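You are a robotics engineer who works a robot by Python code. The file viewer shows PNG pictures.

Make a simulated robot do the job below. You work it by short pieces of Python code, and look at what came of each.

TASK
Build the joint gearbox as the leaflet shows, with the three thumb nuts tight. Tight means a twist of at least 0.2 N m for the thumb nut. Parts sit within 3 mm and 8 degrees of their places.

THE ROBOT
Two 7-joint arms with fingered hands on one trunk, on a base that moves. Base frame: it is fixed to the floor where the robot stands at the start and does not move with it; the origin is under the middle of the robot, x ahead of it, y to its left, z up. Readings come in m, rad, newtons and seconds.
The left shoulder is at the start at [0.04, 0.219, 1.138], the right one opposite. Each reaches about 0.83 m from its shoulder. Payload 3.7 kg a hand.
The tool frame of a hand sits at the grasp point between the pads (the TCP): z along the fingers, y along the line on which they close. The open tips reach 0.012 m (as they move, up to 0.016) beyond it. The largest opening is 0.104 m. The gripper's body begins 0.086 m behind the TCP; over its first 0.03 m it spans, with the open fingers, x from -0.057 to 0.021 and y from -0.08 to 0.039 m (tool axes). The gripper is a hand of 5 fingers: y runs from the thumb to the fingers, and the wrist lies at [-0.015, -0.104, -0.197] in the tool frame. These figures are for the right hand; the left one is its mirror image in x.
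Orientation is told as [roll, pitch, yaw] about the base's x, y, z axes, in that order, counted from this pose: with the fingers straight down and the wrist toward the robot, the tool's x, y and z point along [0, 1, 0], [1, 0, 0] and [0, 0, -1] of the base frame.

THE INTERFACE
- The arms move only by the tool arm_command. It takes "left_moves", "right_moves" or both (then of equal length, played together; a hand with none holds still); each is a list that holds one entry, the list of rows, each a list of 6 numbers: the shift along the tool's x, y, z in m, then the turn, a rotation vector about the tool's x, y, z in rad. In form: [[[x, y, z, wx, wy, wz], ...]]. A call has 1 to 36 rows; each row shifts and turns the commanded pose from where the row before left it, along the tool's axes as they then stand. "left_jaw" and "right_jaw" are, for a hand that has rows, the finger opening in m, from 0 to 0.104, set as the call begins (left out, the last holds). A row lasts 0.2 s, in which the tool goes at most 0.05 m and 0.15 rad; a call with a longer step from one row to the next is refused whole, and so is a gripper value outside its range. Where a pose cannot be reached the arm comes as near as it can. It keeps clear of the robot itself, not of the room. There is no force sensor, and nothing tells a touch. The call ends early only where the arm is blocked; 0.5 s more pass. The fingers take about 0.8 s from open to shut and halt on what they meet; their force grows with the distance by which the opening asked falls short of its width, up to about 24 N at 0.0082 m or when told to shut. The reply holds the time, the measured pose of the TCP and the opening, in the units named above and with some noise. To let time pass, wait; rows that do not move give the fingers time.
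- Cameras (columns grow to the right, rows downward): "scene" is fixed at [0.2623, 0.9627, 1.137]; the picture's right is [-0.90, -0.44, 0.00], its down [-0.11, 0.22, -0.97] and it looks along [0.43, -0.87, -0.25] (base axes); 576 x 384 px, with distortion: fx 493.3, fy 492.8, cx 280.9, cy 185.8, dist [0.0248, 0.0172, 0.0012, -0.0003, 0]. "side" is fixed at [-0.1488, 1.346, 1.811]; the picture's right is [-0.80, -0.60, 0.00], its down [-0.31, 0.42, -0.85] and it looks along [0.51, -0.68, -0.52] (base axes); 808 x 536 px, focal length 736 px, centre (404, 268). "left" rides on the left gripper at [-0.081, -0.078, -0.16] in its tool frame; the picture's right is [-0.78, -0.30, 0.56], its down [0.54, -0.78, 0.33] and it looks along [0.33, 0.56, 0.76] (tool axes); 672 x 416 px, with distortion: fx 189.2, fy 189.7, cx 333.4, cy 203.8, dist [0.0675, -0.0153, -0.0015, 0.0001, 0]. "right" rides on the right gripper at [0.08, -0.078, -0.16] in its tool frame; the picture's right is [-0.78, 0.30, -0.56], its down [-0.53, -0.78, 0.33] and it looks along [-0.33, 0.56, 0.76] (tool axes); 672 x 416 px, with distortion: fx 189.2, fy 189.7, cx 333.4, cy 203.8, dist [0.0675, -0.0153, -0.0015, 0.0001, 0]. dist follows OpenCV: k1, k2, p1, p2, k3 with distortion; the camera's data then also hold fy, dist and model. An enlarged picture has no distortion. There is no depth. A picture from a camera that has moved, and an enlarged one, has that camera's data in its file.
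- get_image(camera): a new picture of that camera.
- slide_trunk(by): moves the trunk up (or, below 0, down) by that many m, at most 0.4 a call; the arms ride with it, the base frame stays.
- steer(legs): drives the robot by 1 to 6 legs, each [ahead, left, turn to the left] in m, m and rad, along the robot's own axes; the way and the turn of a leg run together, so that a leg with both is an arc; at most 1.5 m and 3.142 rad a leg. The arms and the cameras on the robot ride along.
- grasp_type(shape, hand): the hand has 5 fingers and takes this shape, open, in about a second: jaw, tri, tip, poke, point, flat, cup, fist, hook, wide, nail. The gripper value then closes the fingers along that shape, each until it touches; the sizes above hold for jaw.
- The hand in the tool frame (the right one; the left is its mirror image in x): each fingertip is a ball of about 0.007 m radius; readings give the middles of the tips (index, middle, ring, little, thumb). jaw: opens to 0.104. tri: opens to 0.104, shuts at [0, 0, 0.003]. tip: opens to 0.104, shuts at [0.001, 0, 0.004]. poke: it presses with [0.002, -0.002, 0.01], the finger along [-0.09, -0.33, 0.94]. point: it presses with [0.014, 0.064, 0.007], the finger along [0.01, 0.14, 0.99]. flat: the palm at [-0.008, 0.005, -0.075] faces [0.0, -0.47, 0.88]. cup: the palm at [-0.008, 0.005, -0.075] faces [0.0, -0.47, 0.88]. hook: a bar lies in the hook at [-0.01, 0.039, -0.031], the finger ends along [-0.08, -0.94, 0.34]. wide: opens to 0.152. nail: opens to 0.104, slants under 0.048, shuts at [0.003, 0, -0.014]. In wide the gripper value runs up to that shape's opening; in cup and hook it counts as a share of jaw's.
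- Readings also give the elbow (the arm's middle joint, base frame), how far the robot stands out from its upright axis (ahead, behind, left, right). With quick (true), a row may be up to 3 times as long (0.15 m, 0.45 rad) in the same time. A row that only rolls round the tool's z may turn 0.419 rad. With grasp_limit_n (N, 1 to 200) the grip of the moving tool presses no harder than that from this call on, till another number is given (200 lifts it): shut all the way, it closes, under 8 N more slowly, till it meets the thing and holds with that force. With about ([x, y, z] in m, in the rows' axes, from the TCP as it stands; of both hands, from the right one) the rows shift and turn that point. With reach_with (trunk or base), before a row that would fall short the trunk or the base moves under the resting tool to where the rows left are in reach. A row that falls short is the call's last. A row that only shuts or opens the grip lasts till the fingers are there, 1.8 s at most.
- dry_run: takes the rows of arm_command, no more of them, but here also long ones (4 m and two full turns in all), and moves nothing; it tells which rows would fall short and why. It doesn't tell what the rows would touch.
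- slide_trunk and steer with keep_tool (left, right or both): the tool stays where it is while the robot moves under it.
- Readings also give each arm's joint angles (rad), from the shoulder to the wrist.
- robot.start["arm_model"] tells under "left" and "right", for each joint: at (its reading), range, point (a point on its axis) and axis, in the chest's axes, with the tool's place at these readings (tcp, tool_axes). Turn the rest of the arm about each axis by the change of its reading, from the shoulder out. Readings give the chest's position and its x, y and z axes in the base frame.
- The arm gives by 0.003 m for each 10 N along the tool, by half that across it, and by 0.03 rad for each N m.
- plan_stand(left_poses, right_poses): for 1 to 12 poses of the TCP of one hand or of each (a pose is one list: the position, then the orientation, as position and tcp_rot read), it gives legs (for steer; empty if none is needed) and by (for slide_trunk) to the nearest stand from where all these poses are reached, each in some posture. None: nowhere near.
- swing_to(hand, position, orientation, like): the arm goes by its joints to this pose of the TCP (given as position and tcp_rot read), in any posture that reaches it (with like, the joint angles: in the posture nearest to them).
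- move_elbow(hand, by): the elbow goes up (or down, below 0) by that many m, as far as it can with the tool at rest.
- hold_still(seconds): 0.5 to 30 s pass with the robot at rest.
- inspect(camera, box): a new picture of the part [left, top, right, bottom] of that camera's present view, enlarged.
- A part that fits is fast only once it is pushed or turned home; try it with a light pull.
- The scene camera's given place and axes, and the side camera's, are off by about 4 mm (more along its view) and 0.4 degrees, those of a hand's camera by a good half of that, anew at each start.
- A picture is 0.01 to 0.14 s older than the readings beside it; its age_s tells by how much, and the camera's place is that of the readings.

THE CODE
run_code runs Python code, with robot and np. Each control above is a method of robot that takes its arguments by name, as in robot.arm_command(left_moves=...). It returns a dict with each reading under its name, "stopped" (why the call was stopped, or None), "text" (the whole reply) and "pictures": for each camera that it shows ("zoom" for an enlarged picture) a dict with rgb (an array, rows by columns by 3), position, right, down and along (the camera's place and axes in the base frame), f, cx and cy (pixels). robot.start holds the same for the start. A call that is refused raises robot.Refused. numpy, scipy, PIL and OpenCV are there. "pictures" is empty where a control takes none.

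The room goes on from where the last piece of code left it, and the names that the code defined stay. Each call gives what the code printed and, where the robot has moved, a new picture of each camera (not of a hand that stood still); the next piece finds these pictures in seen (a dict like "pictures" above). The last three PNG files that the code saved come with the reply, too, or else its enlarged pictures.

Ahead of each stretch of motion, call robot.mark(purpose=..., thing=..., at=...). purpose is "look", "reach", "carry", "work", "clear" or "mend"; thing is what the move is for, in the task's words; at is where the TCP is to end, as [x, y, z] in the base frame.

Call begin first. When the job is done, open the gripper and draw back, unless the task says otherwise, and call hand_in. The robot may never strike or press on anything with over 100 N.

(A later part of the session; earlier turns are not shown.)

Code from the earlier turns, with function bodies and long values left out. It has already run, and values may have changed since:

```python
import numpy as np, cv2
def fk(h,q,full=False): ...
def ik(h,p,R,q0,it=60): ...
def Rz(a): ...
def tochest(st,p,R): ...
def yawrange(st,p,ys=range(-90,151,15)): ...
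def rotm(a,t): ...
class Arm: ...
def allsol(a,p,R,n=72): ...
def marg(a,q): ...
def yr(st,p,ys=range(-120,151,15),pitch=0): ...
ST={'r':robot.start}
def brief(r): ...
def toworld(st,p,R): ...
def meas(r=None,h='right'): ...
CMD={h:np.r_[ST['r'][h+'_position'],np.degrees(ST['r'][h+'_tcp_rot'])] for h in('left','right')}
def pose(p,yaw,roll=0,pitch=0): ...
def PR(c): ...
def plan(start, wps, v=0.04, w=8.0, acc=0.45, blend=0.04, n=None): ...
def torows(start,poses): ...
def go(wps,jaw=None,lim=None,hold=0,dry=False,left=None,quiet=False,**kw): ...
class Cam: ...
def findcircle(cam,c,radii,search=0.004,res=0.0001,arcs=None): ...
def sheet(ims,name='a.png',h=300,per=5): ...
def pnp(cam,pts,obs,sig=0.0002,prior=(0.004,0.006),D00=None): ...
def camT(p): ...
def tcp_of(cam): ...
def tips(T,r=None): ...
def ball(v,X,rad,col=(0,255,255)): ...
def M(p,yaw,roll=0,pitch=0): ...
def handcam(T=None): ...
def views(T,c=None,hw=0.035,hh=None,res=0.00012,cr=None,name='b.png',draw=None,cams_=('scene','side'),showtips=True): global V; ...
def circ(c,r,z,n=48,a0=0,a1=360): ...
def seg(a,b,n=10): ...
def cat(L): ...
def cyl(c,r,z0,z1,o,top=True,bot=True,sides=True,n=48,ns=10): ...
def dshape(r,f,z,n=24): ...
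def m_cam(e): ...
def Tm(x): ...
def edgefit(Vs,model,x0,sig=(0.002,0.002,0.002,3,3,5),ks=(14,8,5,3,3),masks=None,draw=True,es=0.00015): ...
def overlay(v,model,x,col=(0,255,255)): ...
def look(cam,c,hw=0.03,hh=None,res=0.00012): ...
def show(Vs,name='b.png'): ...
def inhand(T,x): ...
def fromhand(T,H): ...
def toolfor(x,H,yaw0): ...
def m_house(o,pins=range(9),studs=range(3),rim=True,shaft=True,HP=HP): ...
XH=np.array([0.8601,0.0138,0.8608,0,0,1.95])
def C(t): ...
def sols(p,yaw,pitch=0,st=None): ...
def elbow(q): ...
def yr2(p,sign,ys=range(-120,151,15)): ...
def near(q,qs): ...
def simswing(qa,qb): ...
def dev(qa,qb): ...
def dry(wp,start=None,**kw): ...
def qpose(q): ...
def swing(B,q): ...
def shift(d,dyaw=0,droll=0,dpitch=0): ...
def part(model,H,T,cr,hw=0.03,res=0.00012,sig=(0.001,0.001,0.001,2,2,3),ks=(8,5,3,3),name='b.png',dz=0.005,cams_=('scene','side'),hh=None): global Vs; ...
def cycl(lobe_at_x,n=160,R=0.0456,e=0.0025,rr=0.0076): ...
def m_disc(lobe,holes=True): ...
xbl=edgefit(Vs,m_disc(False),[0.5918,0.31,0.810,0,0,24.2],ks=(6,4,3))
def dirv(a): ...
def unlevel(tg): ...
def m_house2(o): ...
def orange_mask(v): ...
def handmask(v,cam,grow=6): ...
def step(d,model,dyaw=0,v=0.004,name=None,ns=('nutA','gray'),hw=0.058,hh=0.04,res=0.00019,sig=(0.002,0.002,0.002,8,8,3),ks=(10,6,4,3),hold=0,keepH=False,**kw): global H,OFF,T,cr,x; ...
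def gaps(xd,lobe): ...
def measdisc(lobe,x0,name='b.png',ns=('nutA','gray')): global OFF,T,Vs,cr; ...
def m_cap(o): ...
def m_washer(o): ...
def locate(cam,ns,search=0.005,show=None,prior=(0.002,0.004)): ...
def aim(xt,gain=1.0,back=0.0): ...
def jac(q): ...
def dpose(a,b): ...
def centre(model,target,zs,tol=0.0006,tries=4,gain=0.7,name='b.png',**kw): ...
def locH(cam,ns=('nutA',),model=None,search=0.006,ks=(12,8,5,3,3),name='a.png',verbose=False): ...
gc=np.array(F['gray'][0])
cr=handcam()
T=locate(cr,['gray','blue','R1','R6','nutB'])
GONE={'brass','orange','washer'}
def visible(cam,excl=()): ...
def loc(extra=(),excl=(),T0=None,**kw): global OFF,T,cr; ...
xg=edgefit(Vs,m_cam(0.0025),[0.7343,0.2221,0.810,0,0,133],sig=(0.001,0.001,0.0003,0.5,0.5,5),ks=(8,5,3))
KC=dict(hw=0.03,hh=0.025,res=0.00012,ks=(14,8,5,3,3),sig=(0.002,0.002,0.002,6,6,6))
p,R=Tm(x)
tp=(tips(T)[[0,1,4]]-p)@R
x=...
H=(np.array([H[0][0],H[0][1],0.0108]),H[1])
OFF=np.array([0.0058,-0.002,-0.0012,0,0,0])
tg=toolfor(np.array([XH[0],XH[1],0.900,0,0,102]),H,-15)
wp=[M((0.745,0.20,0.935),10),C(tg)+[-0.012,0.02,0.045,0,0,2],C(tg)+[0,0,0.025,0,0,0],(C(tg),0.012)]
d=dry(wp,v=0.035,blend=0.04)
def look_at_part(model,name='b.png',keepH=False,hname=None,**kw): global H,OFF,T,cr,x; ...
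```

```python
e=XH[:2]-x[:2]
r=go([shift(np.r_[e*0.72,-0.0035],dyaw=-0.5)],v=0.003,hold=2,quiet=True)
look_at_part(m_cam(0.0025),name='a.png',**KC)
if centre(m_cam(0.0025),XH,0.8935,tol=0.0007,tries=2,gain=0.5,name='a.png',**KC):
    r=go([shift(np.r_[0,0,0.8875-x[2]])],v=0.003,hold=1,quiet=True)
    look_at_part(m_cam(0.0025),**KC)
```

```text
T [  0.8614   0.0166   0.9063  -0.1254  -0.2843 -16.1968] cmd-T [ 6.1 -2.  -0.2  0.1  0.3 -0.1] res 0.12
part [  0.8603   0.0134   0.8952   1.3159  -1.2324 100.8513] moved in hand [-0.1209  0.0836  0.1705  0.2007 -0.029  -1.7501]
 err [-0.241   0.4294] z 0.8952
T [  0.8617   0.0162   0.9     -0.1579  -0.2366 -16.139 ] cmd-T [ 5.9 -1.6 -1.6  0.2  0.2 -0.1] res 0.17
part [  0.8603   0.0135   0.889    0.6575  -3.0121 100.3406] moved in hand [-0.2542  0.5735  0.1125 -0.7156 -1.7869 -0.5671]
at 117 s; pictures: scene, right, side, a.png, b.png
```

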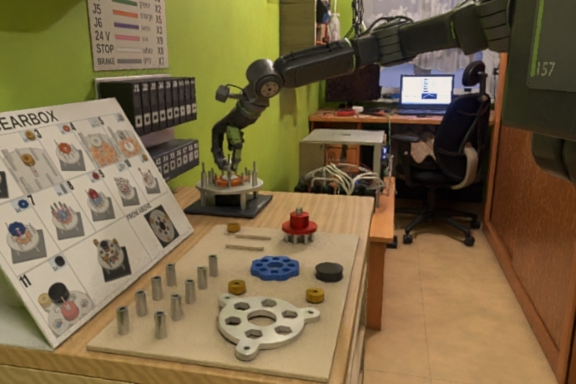

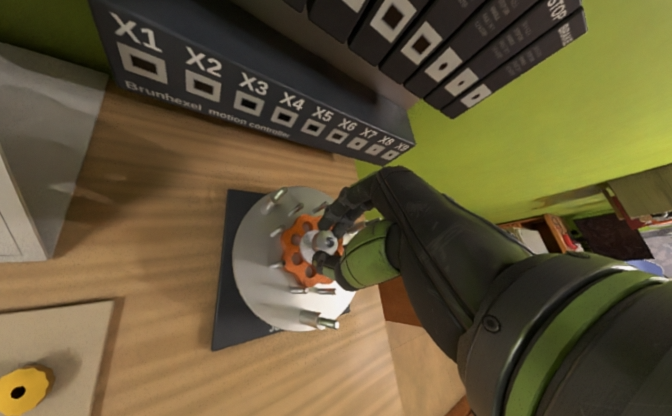

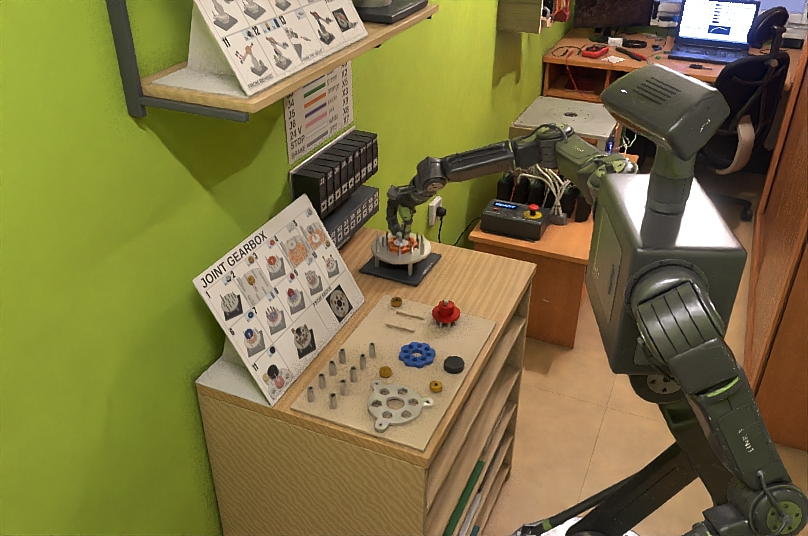

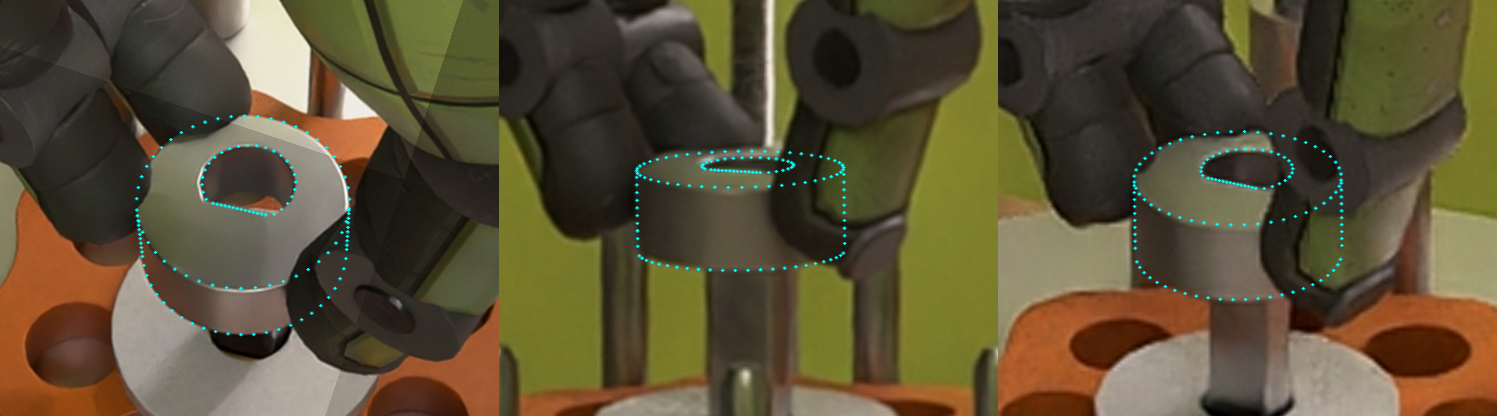

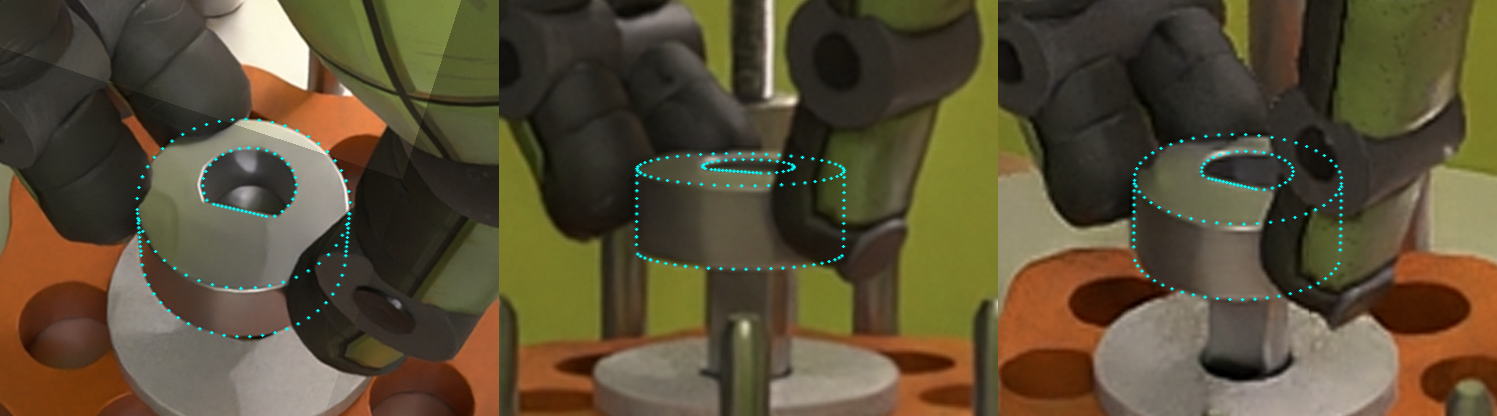

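```python
r=go([shift(np.r_[-0.0002,0.0003,0.8750-x[2]],dyaw=0.7)],v=0.005,hold=1,quiet=True)
robot.mark(purpose='clear',thing='grey eccentric cam',at=[0.861,0.016,0.94])
r=go([],hold=1,jaw=0.030)
cr=handcam(); T=locH(cr,[n for n in visible(cr) if n=='nutA'],name=None); OFF=CMD['right']-T
Vs=[look(c,[XH[0],XH[1],0.88],0.03,0.025,res=0.00012) for c in [cr,Cam('scene'),Cam('side')]]
xg=edgefit(Vs,m_cam(0.0025),[XH[0],XH[1],0.8741,0,0,102],sig=(0.001,0.001,0.001,1,1,5),ks=(10,6,4,3)); print(xg); show(Vs,'a.png')
if abs(xg[2]-0.8741)<0.001:
    robot.mark(purpose='reach',thing='blue cycloid disc',at=[0.592,0.31,0.82])
    ywb=xbl[5]+22.5; gb=xbl[:3]+0.0022*dirv(ywb+90)-0.0002*dirv(ywb); OFF=np.array([0.005,-0.001,-0.001,0,0,0])
    wp=[(shift(np.r_[0,0,0.06]),0.025),M((0.66,0.24,0.945),35),M((gb[0],gb[1],0.875),ywb)]
    print(dry(wp+[M((gb[0],gb[1],0.82),ywb)],v=0.04,blend=0.03))
    r=go(wp,v=0.04,blend=[0.025,0.06])
    r=robot.grasp_type(shape='tip',hand='right'); ST['r']=r
    loc(show='b.png')
```

```text
t 119.6 stop None pos [0.8677, 0.0147, 0.8838] rpy [  0.06   0.17 -15.58] w 0.0284 q [1.093, 1.353, -1.381, 1.454, 0.862, -0.986, 1.253] chest [0.1414, 0.2282, 1.2017]
  rows 1 cmd [  0.8674   0.0149   0.8843   0.       0.     -15.5627] tips [[0.0091, 0.0219, 0.0033], [-0.0085, 0.0221, 0.0039], [0.0006, -0.0236, 0.0041]]
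T [  0.8621   0.0153   0.8833  -0.2261  -0.303  -15.6165] cmd-T [ 5.3 -0.4  1.   0.2  0.3  0.1] res 0.07
[  0.8606   0.0133   0.874   -0.322   -0.1199 101.1929]
(16, 'every row is in reach')
t 123.4 stop None pos [0.5963, 0.3109, 0.872] rpy [ 0.    0.   46.75] w 0.0279 q [1.086, 1.051, -1.51, 2.203, 0.572, -1.094, 1.145] chest [0.1409, 0.2298, 1.2004]
  rows 14 cmd [ 0.595   0.3104  0.874   0.      0.     46.9754] tips [[0.0091, 0.0219, 0.0033], [-0.0085, 0.0221, 0.0039], [0.0006, -0.0236, 0.0041]]
{'cap': 0.29, 'nutC': 0.2, 'hubtop': 0.19, 'nutB': 0.17, 'R2': 0.07, 'R3': 0.13} 
 T [ 0.5913  0.3124  0.8727  0.121  -0.184  46.6893] cmd-T [ 3.7654 -2.0262  1.2594 -0.121   0.184   0.2861]
at 126 s; pictures: scene, right, side, a.png, b.png
```

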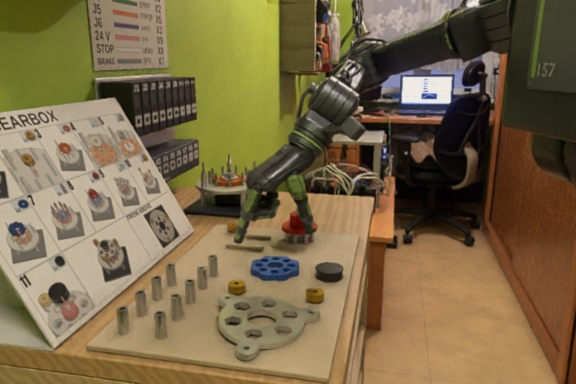

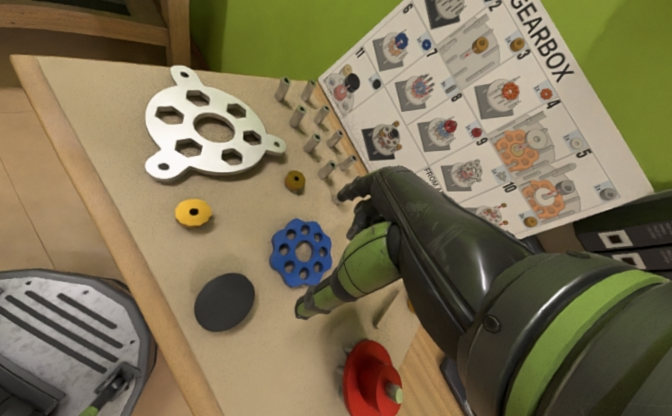

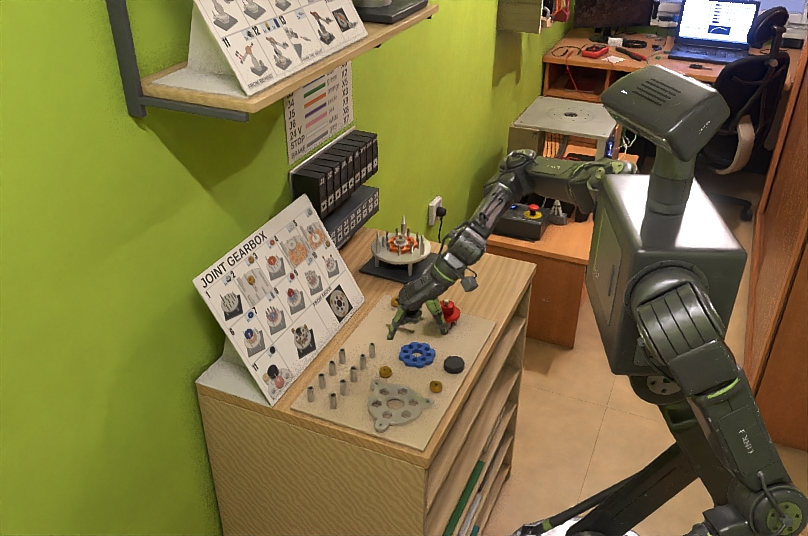

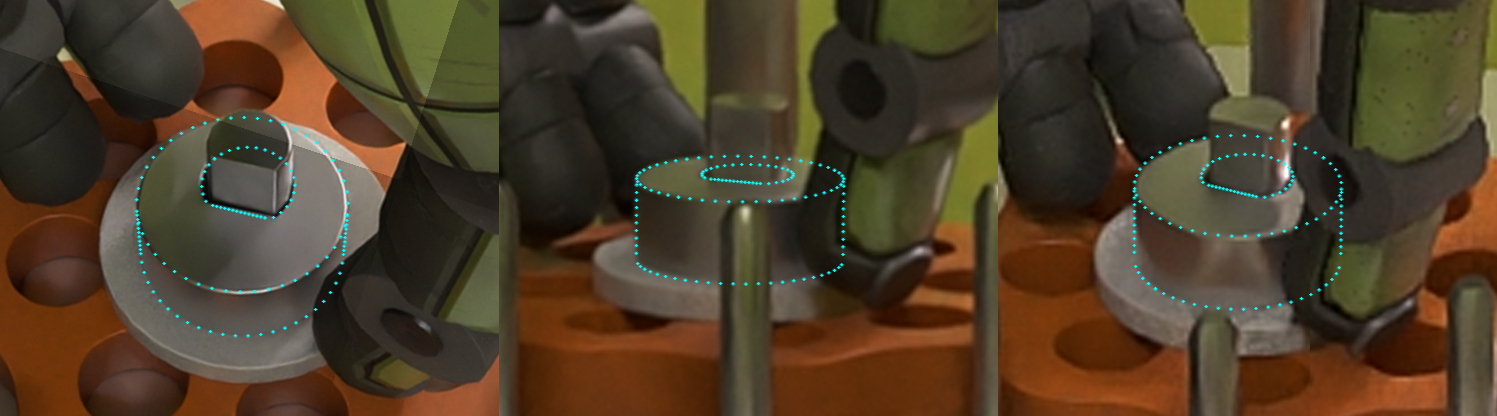

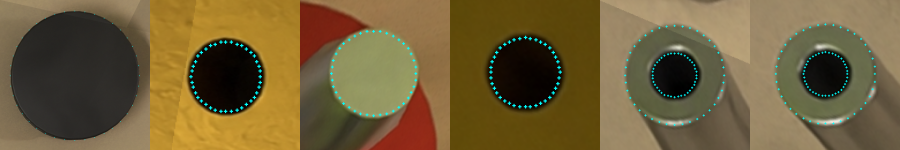

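```python
p,R=Tm(xg); CG=p+R@[0.0025,0,0]; print(CG)
OFF[2]=min(OFF[2],0.0)
r=go([M((gb[0],gb[1],0.84),ywb+0.2),(M((gb[0],gb[1],0.8200),ywb+0.2),0.01)],jaw=0.093,v=0.025,blend=0.015,hold=2)
loc(excl=['hubtop']); e=gb[:2]-T[:2]; print(e*1e3)
lat=e@dirv(ywb+90)[:2]; dz=0.8200-T[2]
if abs(lat)>0.0012 or abs(dz)>0.0007:
    r=go([shift(np.r_[e*0.6,dz])],hold=1,quiet=True); loc(excl=['hubtop']); print((gb[:2]-T[:2])*1e3)
if abs(T[2]-0.82)<0.001:
    r=go([],hold=1,jaw=0.0,lim=7); GONE.add('blue'); loc(excl=['hubtop']); H=inhand(T,xbl)
    KD=dict(hw=0.058,hh=0.04,res=0.00019,ks=(12,8,5,3),sig=(0.002,0.002,0.002,8,8,3))
    x=part(m_disc(False),H,T,cr,**KD); H=inhand(T,x); p,R=Tm(x); print((tips(T)[[0,4]]-p)@R@Rz(np.radians(22.5)))
```

```text
[0.8601 0.0158 0.874 ]
t 129.9 stop None pos [0.594, 0.3093, 0.819] rpy [ 0.06  0.06 47.1 ] w 0.0958 q [0.984, 1.014, -1.567, 2.108, 0.422, -0.995, 1.196] chest [0.1407, 0.2286, 1.2029]
  rows 7 cmd [ 0.5938  0.3094  0.82    0.      0.     47.1754] tips [[0.0008, 0.0531, 0.0045], [-0.0088, -0.004, -0.047], [-0.0005, -0.0552, 0.0024]]
{'cap': 0.06, 'nutC': 0.04, 'nutB': 0.25, 'R2': 0.14, 'R3': 0.06, 'R4': 0.07} 
 T [ 0.5893  0.3107  0.8206  0.0559 -0.0382 47.2226] cmd-T [ 4.5181 -1.3647 -0.6432 -0.0559  0.0382 -0.0472]
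[0.7527 0.6615]
t 131.4 stop None pos [0.594, 0.3093, 0.8191] rpy [ 0.    0.06 47.1 ] w 0.0799 q [0.984, 1.014, -1.566, 2.108, 0.422, -0.995, 1.196] chest [0.1407, 0.2287, 1.2029]
  rows 1 cmd [ 0.5938  0.3094  0.82    0.      0.     47.1754] tips [[-0.0001, 0.0448, 0.004], [-0.009, -0.0039, -0.0524], [-0.0001, -0.0462, 0.0039]]
{'cap': 0.07, 'nutC': 0.05, 'nutB': 0.25, 'R2': 0.19, 'R3': 0.06, 'R4': 0.08} 
 T [ 0.5892  0.3107  0.8208  0.0654 -0.0444 47.231 ] cmd-T [ 4.5723 -1.3186 -0.7992 -0.0654  0.0444 -0.0556]
part [ 0.5908  0.3088  0.81    0.0522  0.0271 25.1545] moved in hand [-1.0298 -1.2709 -0.0465 -0.0622  0.0331  0.6791]
[[ 0.0452  0.002   0.0068]
 [-0.0458  0.0027  0.0069]]
at 131 s; pictures: scene, right, side, b.png
```

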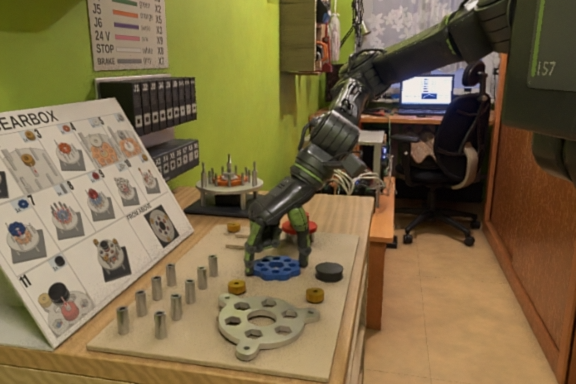

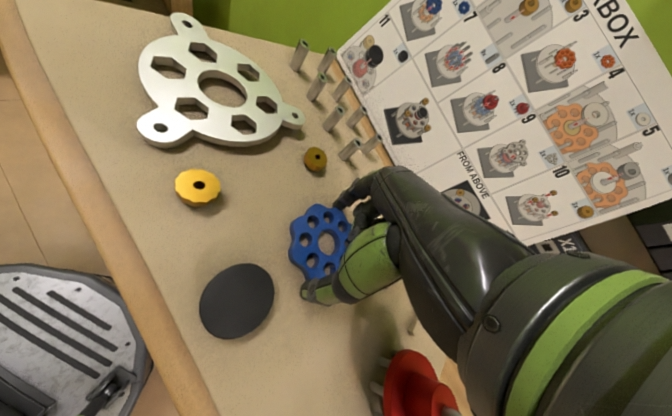

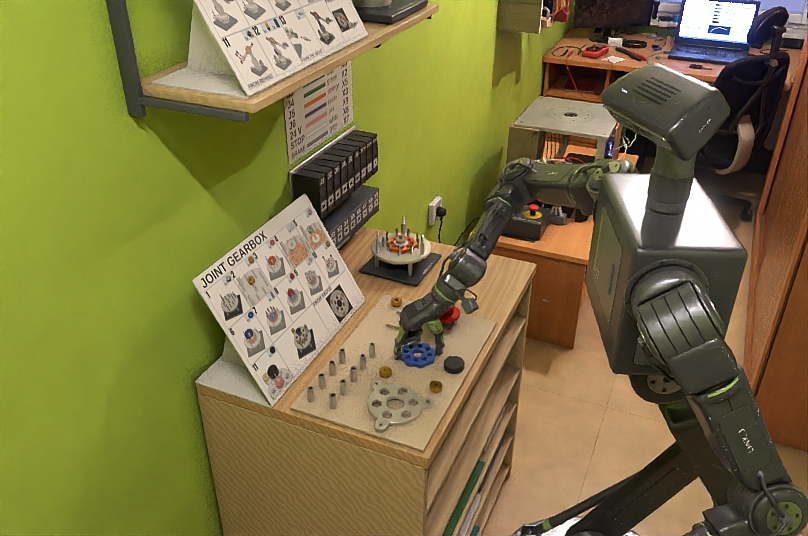

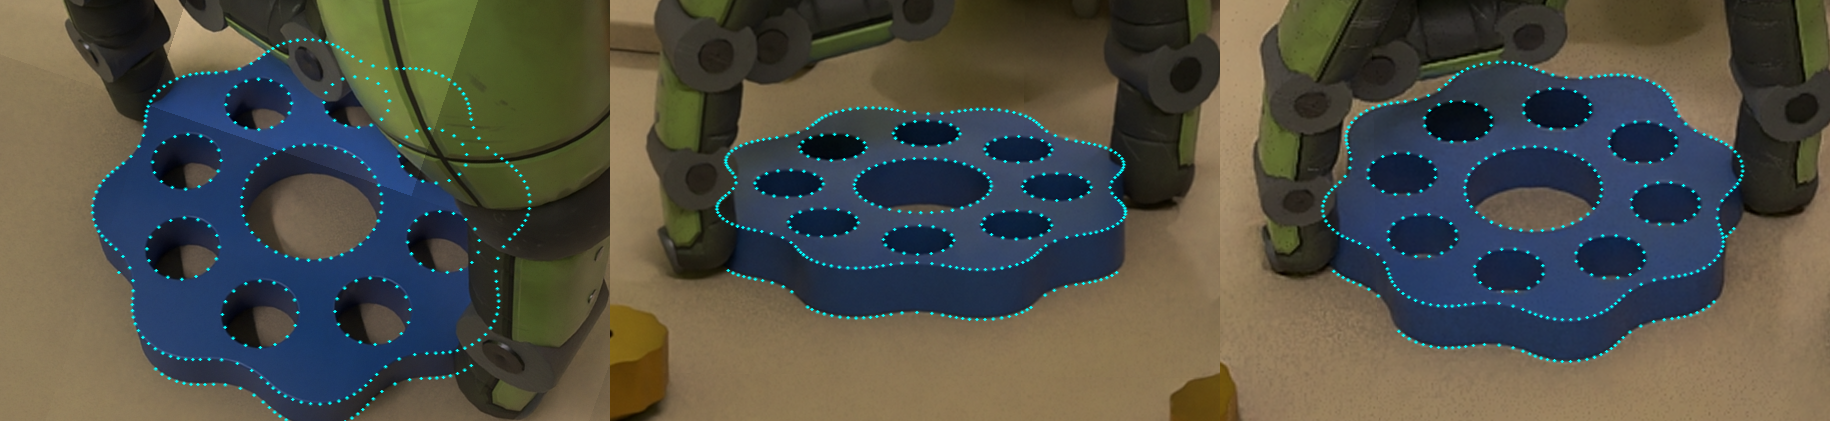

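```python
robot.mark(purpose='carry',thing='blue cycloid disc',at=[0.860,0.018,0.885])
r=go([shift(np.r_[0,0,0.02])],v=0.009,quiet=True)
loc(excl=['hubtop']); x=part(m_disc(False),H,T,cr,name='a.png',**KD); H=inhand(T,x)
if max(abs(x[3]),abs(x[4]))<4 and x[2]>0.825:
    OFF=np.array([0.0063,-0.002,-0.0005,0,0,0])
    XB=np.array([0.8598,0.0160,0.899,0,0,-10.55]); tg=toolfor(XB,H,12); print(tg)
    wp=[M((0.62,0.29,0.935),44),C(tg)+[-0.015,0.02,0.05,0,0,2],C(tg)+[0,0,0.03,0,0,0],(C(tg),0.012)]
    print(dry(wp,v=0.035,blend=0.05)); r=go(wp,v=0.035,blend=0.05,hold=3)
    look_at_part(m_disc(False),**KD); print((x[:2]-CG[:2])*1e3)
```

```text
{'cap': 0.07, 'nutC': 0.05, 'nutB': 0.26, 'R2': 0.13, 'R3': 0.04, 'R4': 0.04} 
 T [ 0.5896  0.3114  0.841   0.069  -0.0747 47.2225] cmd-T [ 4.26   -2.0337 -0.9991 -0.069   0.0747 -0.047 ]
part [ 0.5907  0.3096  0.8304  1.0577  0.7316 24.5339] moved in hand [-0.4178  0.0909  0.2405  0.9908  0.7312 -0.612 ]
[ 0.8598  0.0183  0.9095 -1.1891 -0.3415 12.1499]
(17, 'every row is in reach')
t 137.5 stop None pos [0.8663, 0.0196, 0.9079] rpy [-1.26 -0.23 11.92] w 0.0765 q [1.075, 1.44, -1.318, 1.44, 1.171, -0.752, 0.576] chest [0.1407, 0.226, 1.203]
  rows 20 cmd [ 0.8661  0.0163  0.909  -1.1891 -0.3415 12.1499] tips [[-0.0001, 0.0448, 0.004], [-0.0097, -0.0033, -0.0594], [0.0001, -0.0457, 0.0029]]
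T [ 0.8612  0.0196  0.9091 -1.4414 -0.4972 11.9662] cmd-T [ 4.9 -3.2 -0.1  0.3  0.2  0.2] res 0.18
part [  0.8612   0.0173   0.8987   0.2016   0.2093 -10.6855] moved in hand [-0.0336  0.0572  0.0842  0.3743  0.4502  0.0497]
[1.0989 1.4614]
at 137 s; pictures: scene, right, side, a.png, b.png
```

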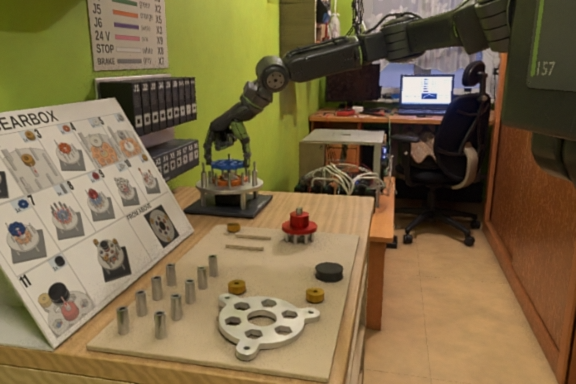

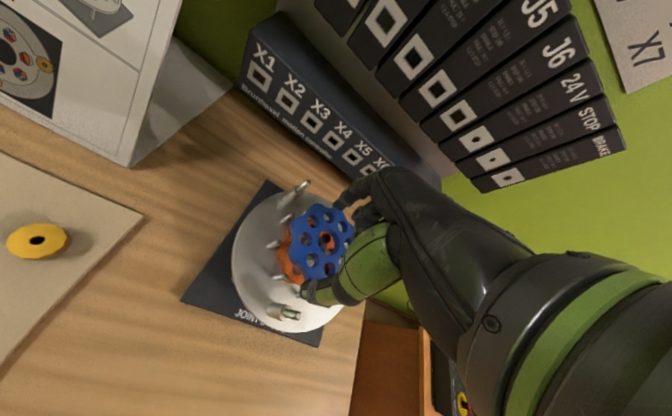

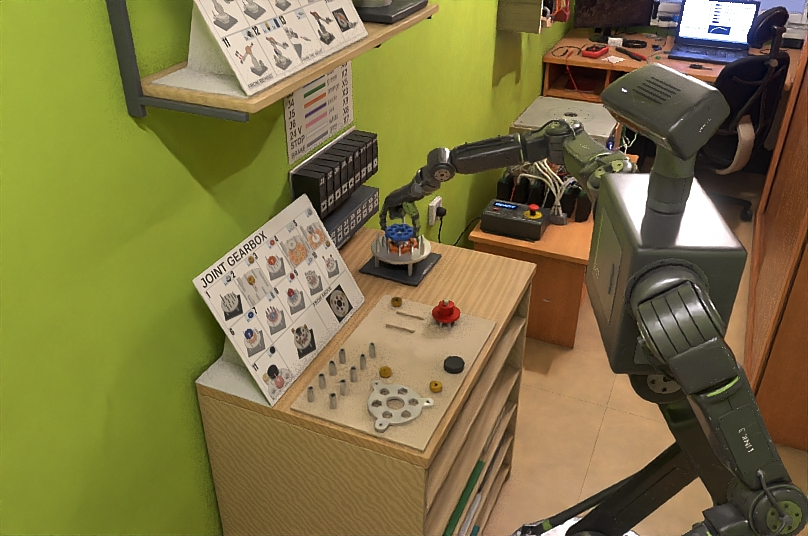

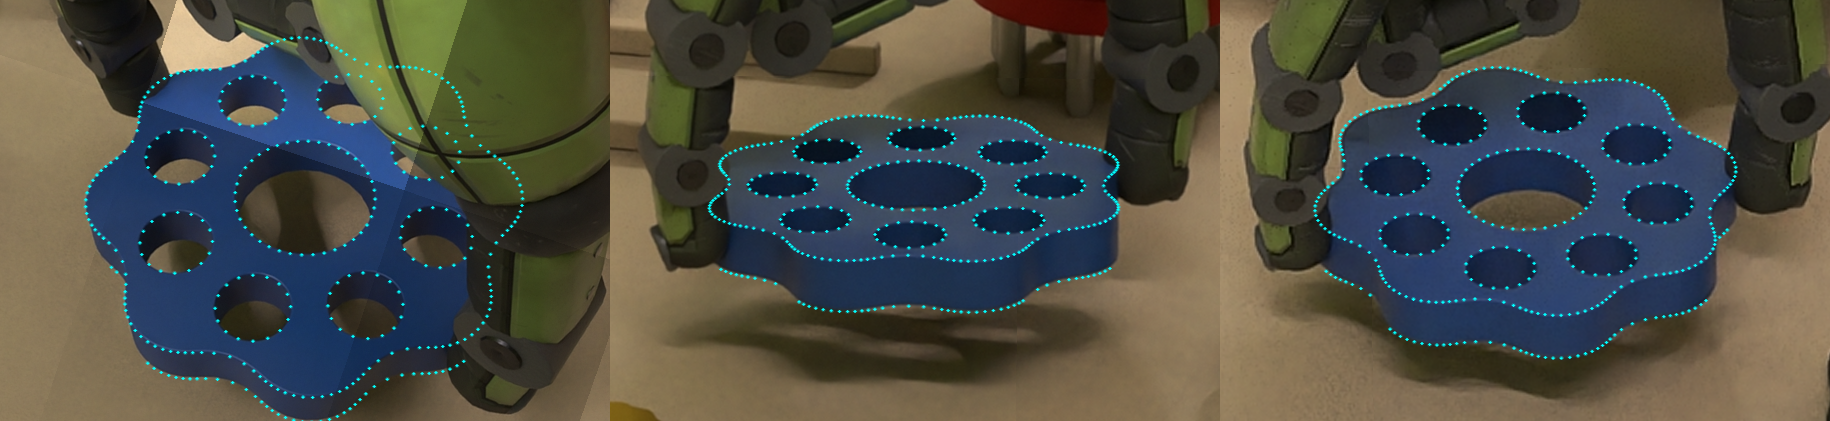

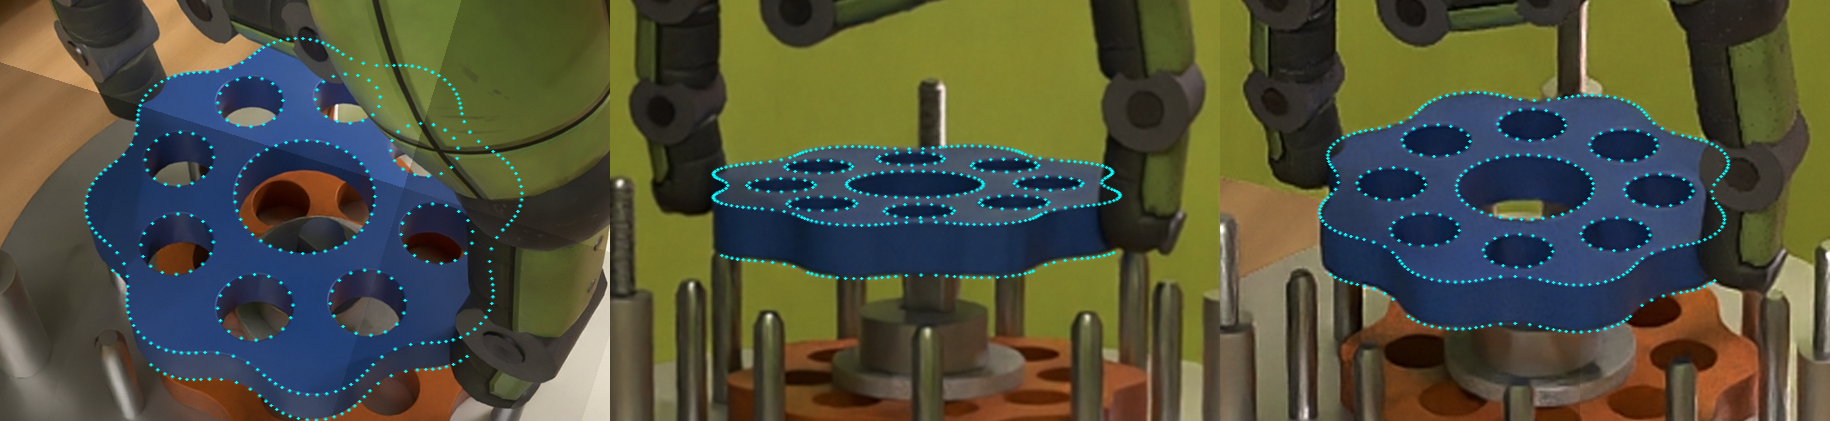

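```python
TB=np.array([0.8599,0.0160]); e=TB-x[:2]
r=go([shift(np.r_[e*0.7,-0.006]),shift(np.r_[e*0.7,0.8862-x[2]])],v=0.005,blend=0.004,hold=2,quiet=True)
look_at_part(m_disc(False),name='a.png',**KD)
if centre(m_disc(False),TB,0.8850,tol=0.0007,tries=2,gain=0.5,name='a.png',**KD):
    r=go([shift(np.r_[0,0,0.8785-x[2]])],v=0.003,hold=1,quiet=True)
    look_at_part(m_disc(False),**KD); print(np.round(gaps(x,False),2))
```

```text
T [ 0.8599  0.0177  0.8973 -1.3728 -0.4918 11.9512] cmd-T [ 5.3 -2.2 -0.8  0.2  0.2  0.2] res 0.13
part [  0.86     0.015    0.8867  -0.0175  -0.0944 -10.1095] moved in hand [ 0.0967 -0.42   -0.1196 -0.2803 -0.335   0.5901]
 err [-0.0875  1.0393] z 0.8867
T [ 0.8601  0.0178  0.8962 -1.3364 -0.5158 11.9454] cmd-T [ 5.1 -1.8 -0.7  0.1  0.2  0.2] res 0.11
part [ 0.8599  0.0152  0.8862 -0.1137 -0.172  -9.9342] moved in hand [-0.2494  0.1868  0.5849 -0.139  -0.0692  0.1808]
 err [0.0467 0.7503] z 0.8862
T [ 0.8598  0.0189  0.8959 -1.3671 -0.4662 11.8985] cmd-T [ 5.4 -2.6 -1.1  0.2  0.1  0.3] res 0.1
part [  0.8597   0.0163   0.8854   0.0919  -0.2983 -10.2593] moved in hand [ 0.1688 -0.108  -0.5354  0.2526 -0.1607 -0.278 ]
 err [ 0.154  -0.2705] z 0.8854
T [ 0.86    0.0178  0.8887 -1.4674 -0.4497 11.8672] cmd-T [ 5.3 -1.5 -0.9  0.3  0.1  0.3] res 0.13
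part [  0.8598   0.0156   0.8781   1.0486   0.1518 -10.42  ] moved in hand [-0.0979  0.4231 -0.1433  1.0558  0.4726 -0.1292]
[ 0.16  0.55  1.1   1.17  0.68  0.28  0.03 -0.08 -0.04]
at 141 s; pictures: scene, right, side, a.png, b.png
```

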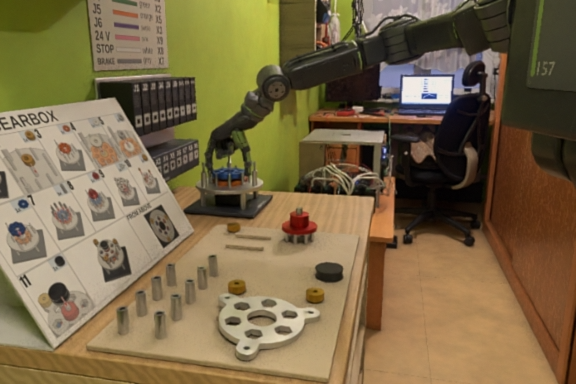

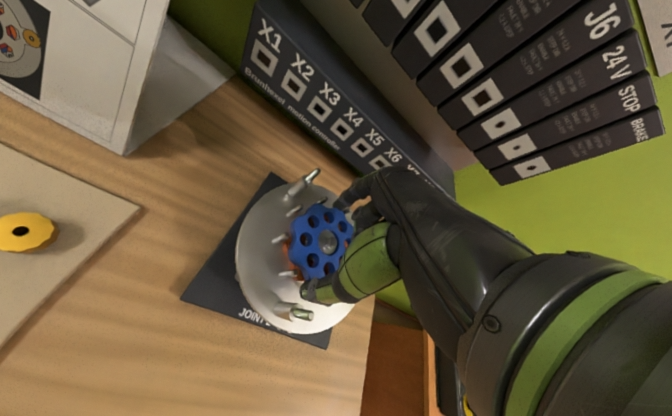

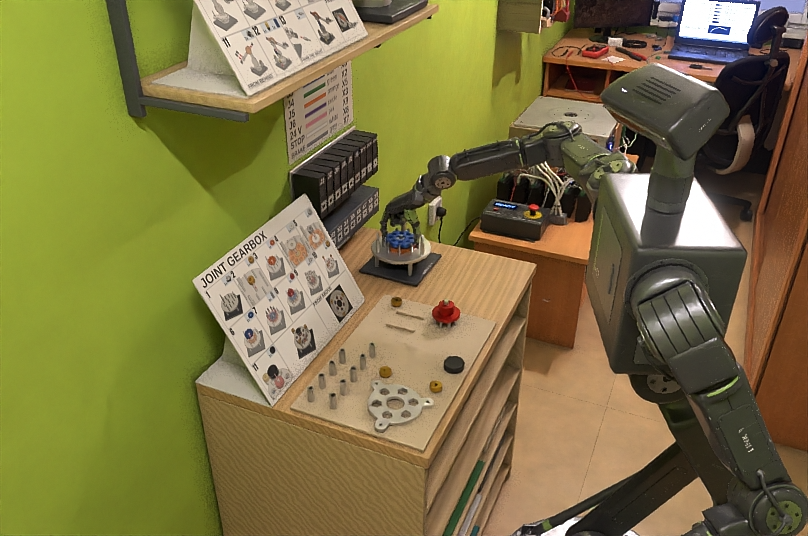

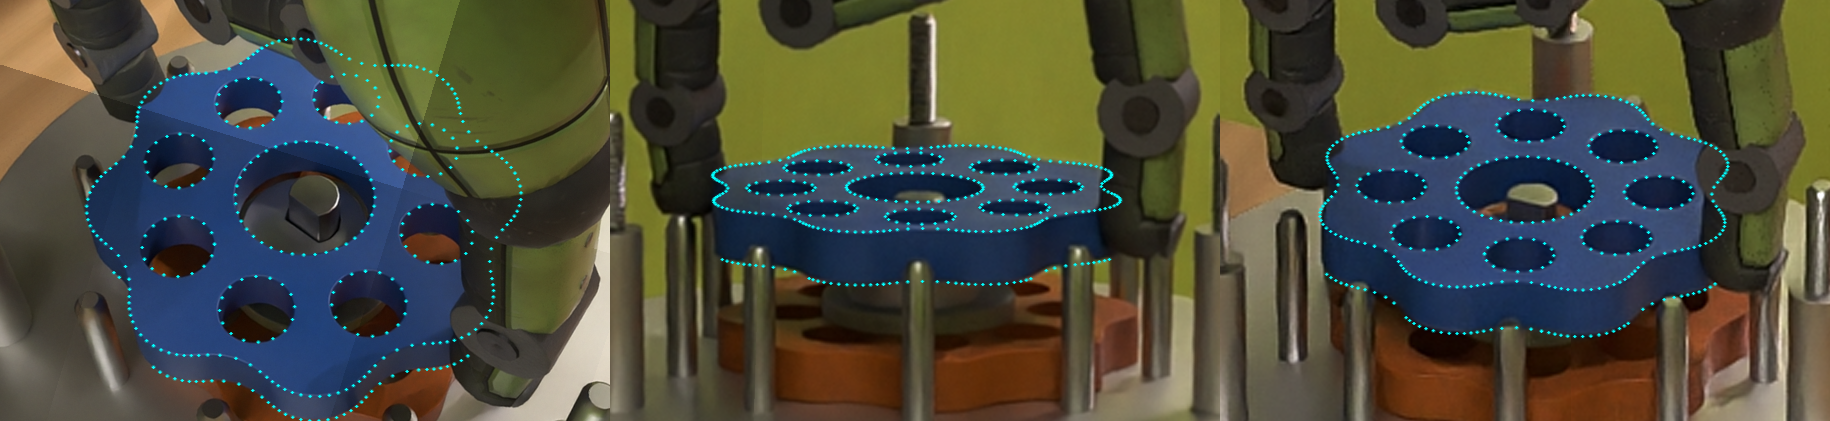

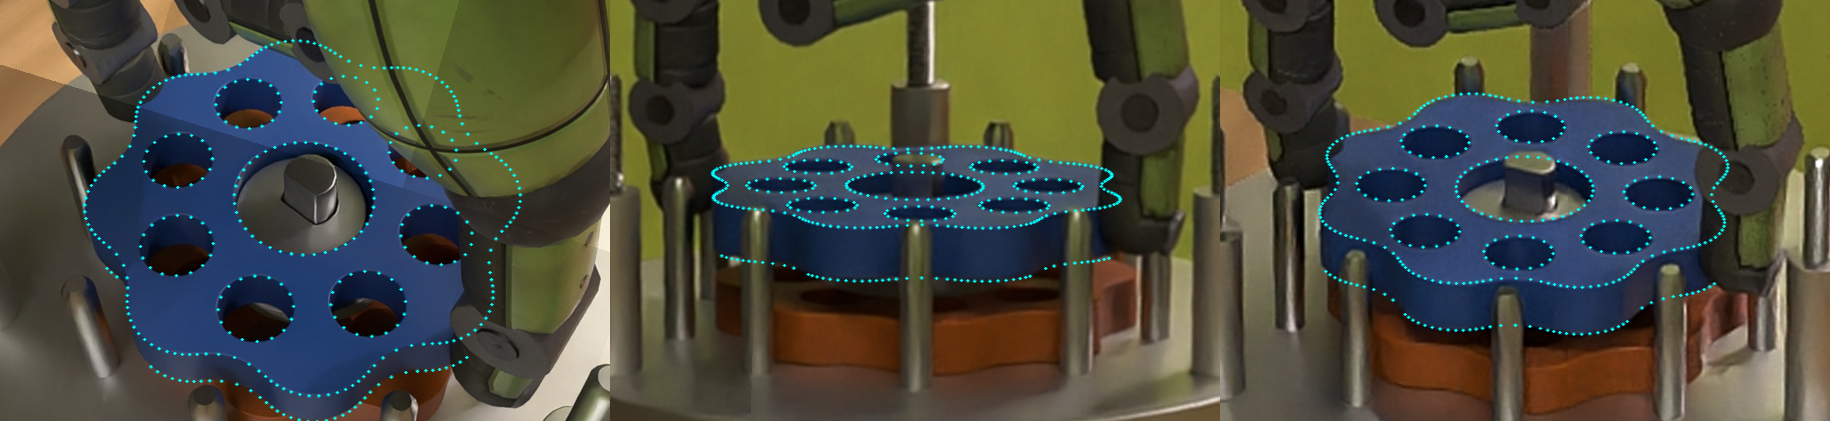

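```python
r=go([shift(np.r_[-0.0001,0.0004,-0.0038])],v=0.003,hold=1,quiet=True)
look_at_part(m_disc(False),name='a.png',**KD); print(np.round(gaps(x,False),2))
if gaps(x,False).min()>-0.15:
    robot.mark(purpose='clear',thing='blue cycloid disc',at=[0.860,0.018,0.94])
    r=go([],hold=1,jaw=0.087)
    xbl=measdisc(False,[0.8596,0.01625,0.874,0,0,-10.55],ns=('nutA',))
```

```text
T [ 0.8596  0.0188  0.8852 -1.4464 -0.457  11.8931] cmd-T [ 5.5 -2.  -1.1  0.3  0.1  0.3] res 0.13
part [  0.8593   0.017    0.8749   0.5646   0.211  -11.3434] moved in hand [-0.127   0.4663  0.3914 -0.5063  0.0579 -0.9495]
[ 0.88  0.42 -0.11  0.01  0.78  1.21  1.39  1.38  1.2 ]
t 143.5 stop None pos [0.866, 0.0184, 0.8849] rpy [-1.2  -0.29 11.97] w 0.0856 q [1.03, 1.421, -1.337, 1.419, 1.145, -0.691, 0.607] chest [0.1407, 0.226, 1.203]
  rows 1 cmd [ 0.8651  0.0168  0.8841 -1.1891 -0.3415 12.1499] tips [[0.0006, 0.0498, 0.0043], [-0.0089, -0.0036, -0.0496], [0.0, -0.0513, 0.0031]]
T [ 0.8596  0.019   0.8854 -1.4685 -0.5027 11.9014] cmd-T [ 5.5 -2.2 -1.4  0.3  0.2  0.2] res 0.14
[  0.8593   0.017    0.8741   0.0273  -0.0186 -11.1669] [ 0.98  0.51 -0.08 -0.04  0.68  1.14  1.36  1.4   1.27]
at 144 s; pictures: scene, right, side, a.png, b.png
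```

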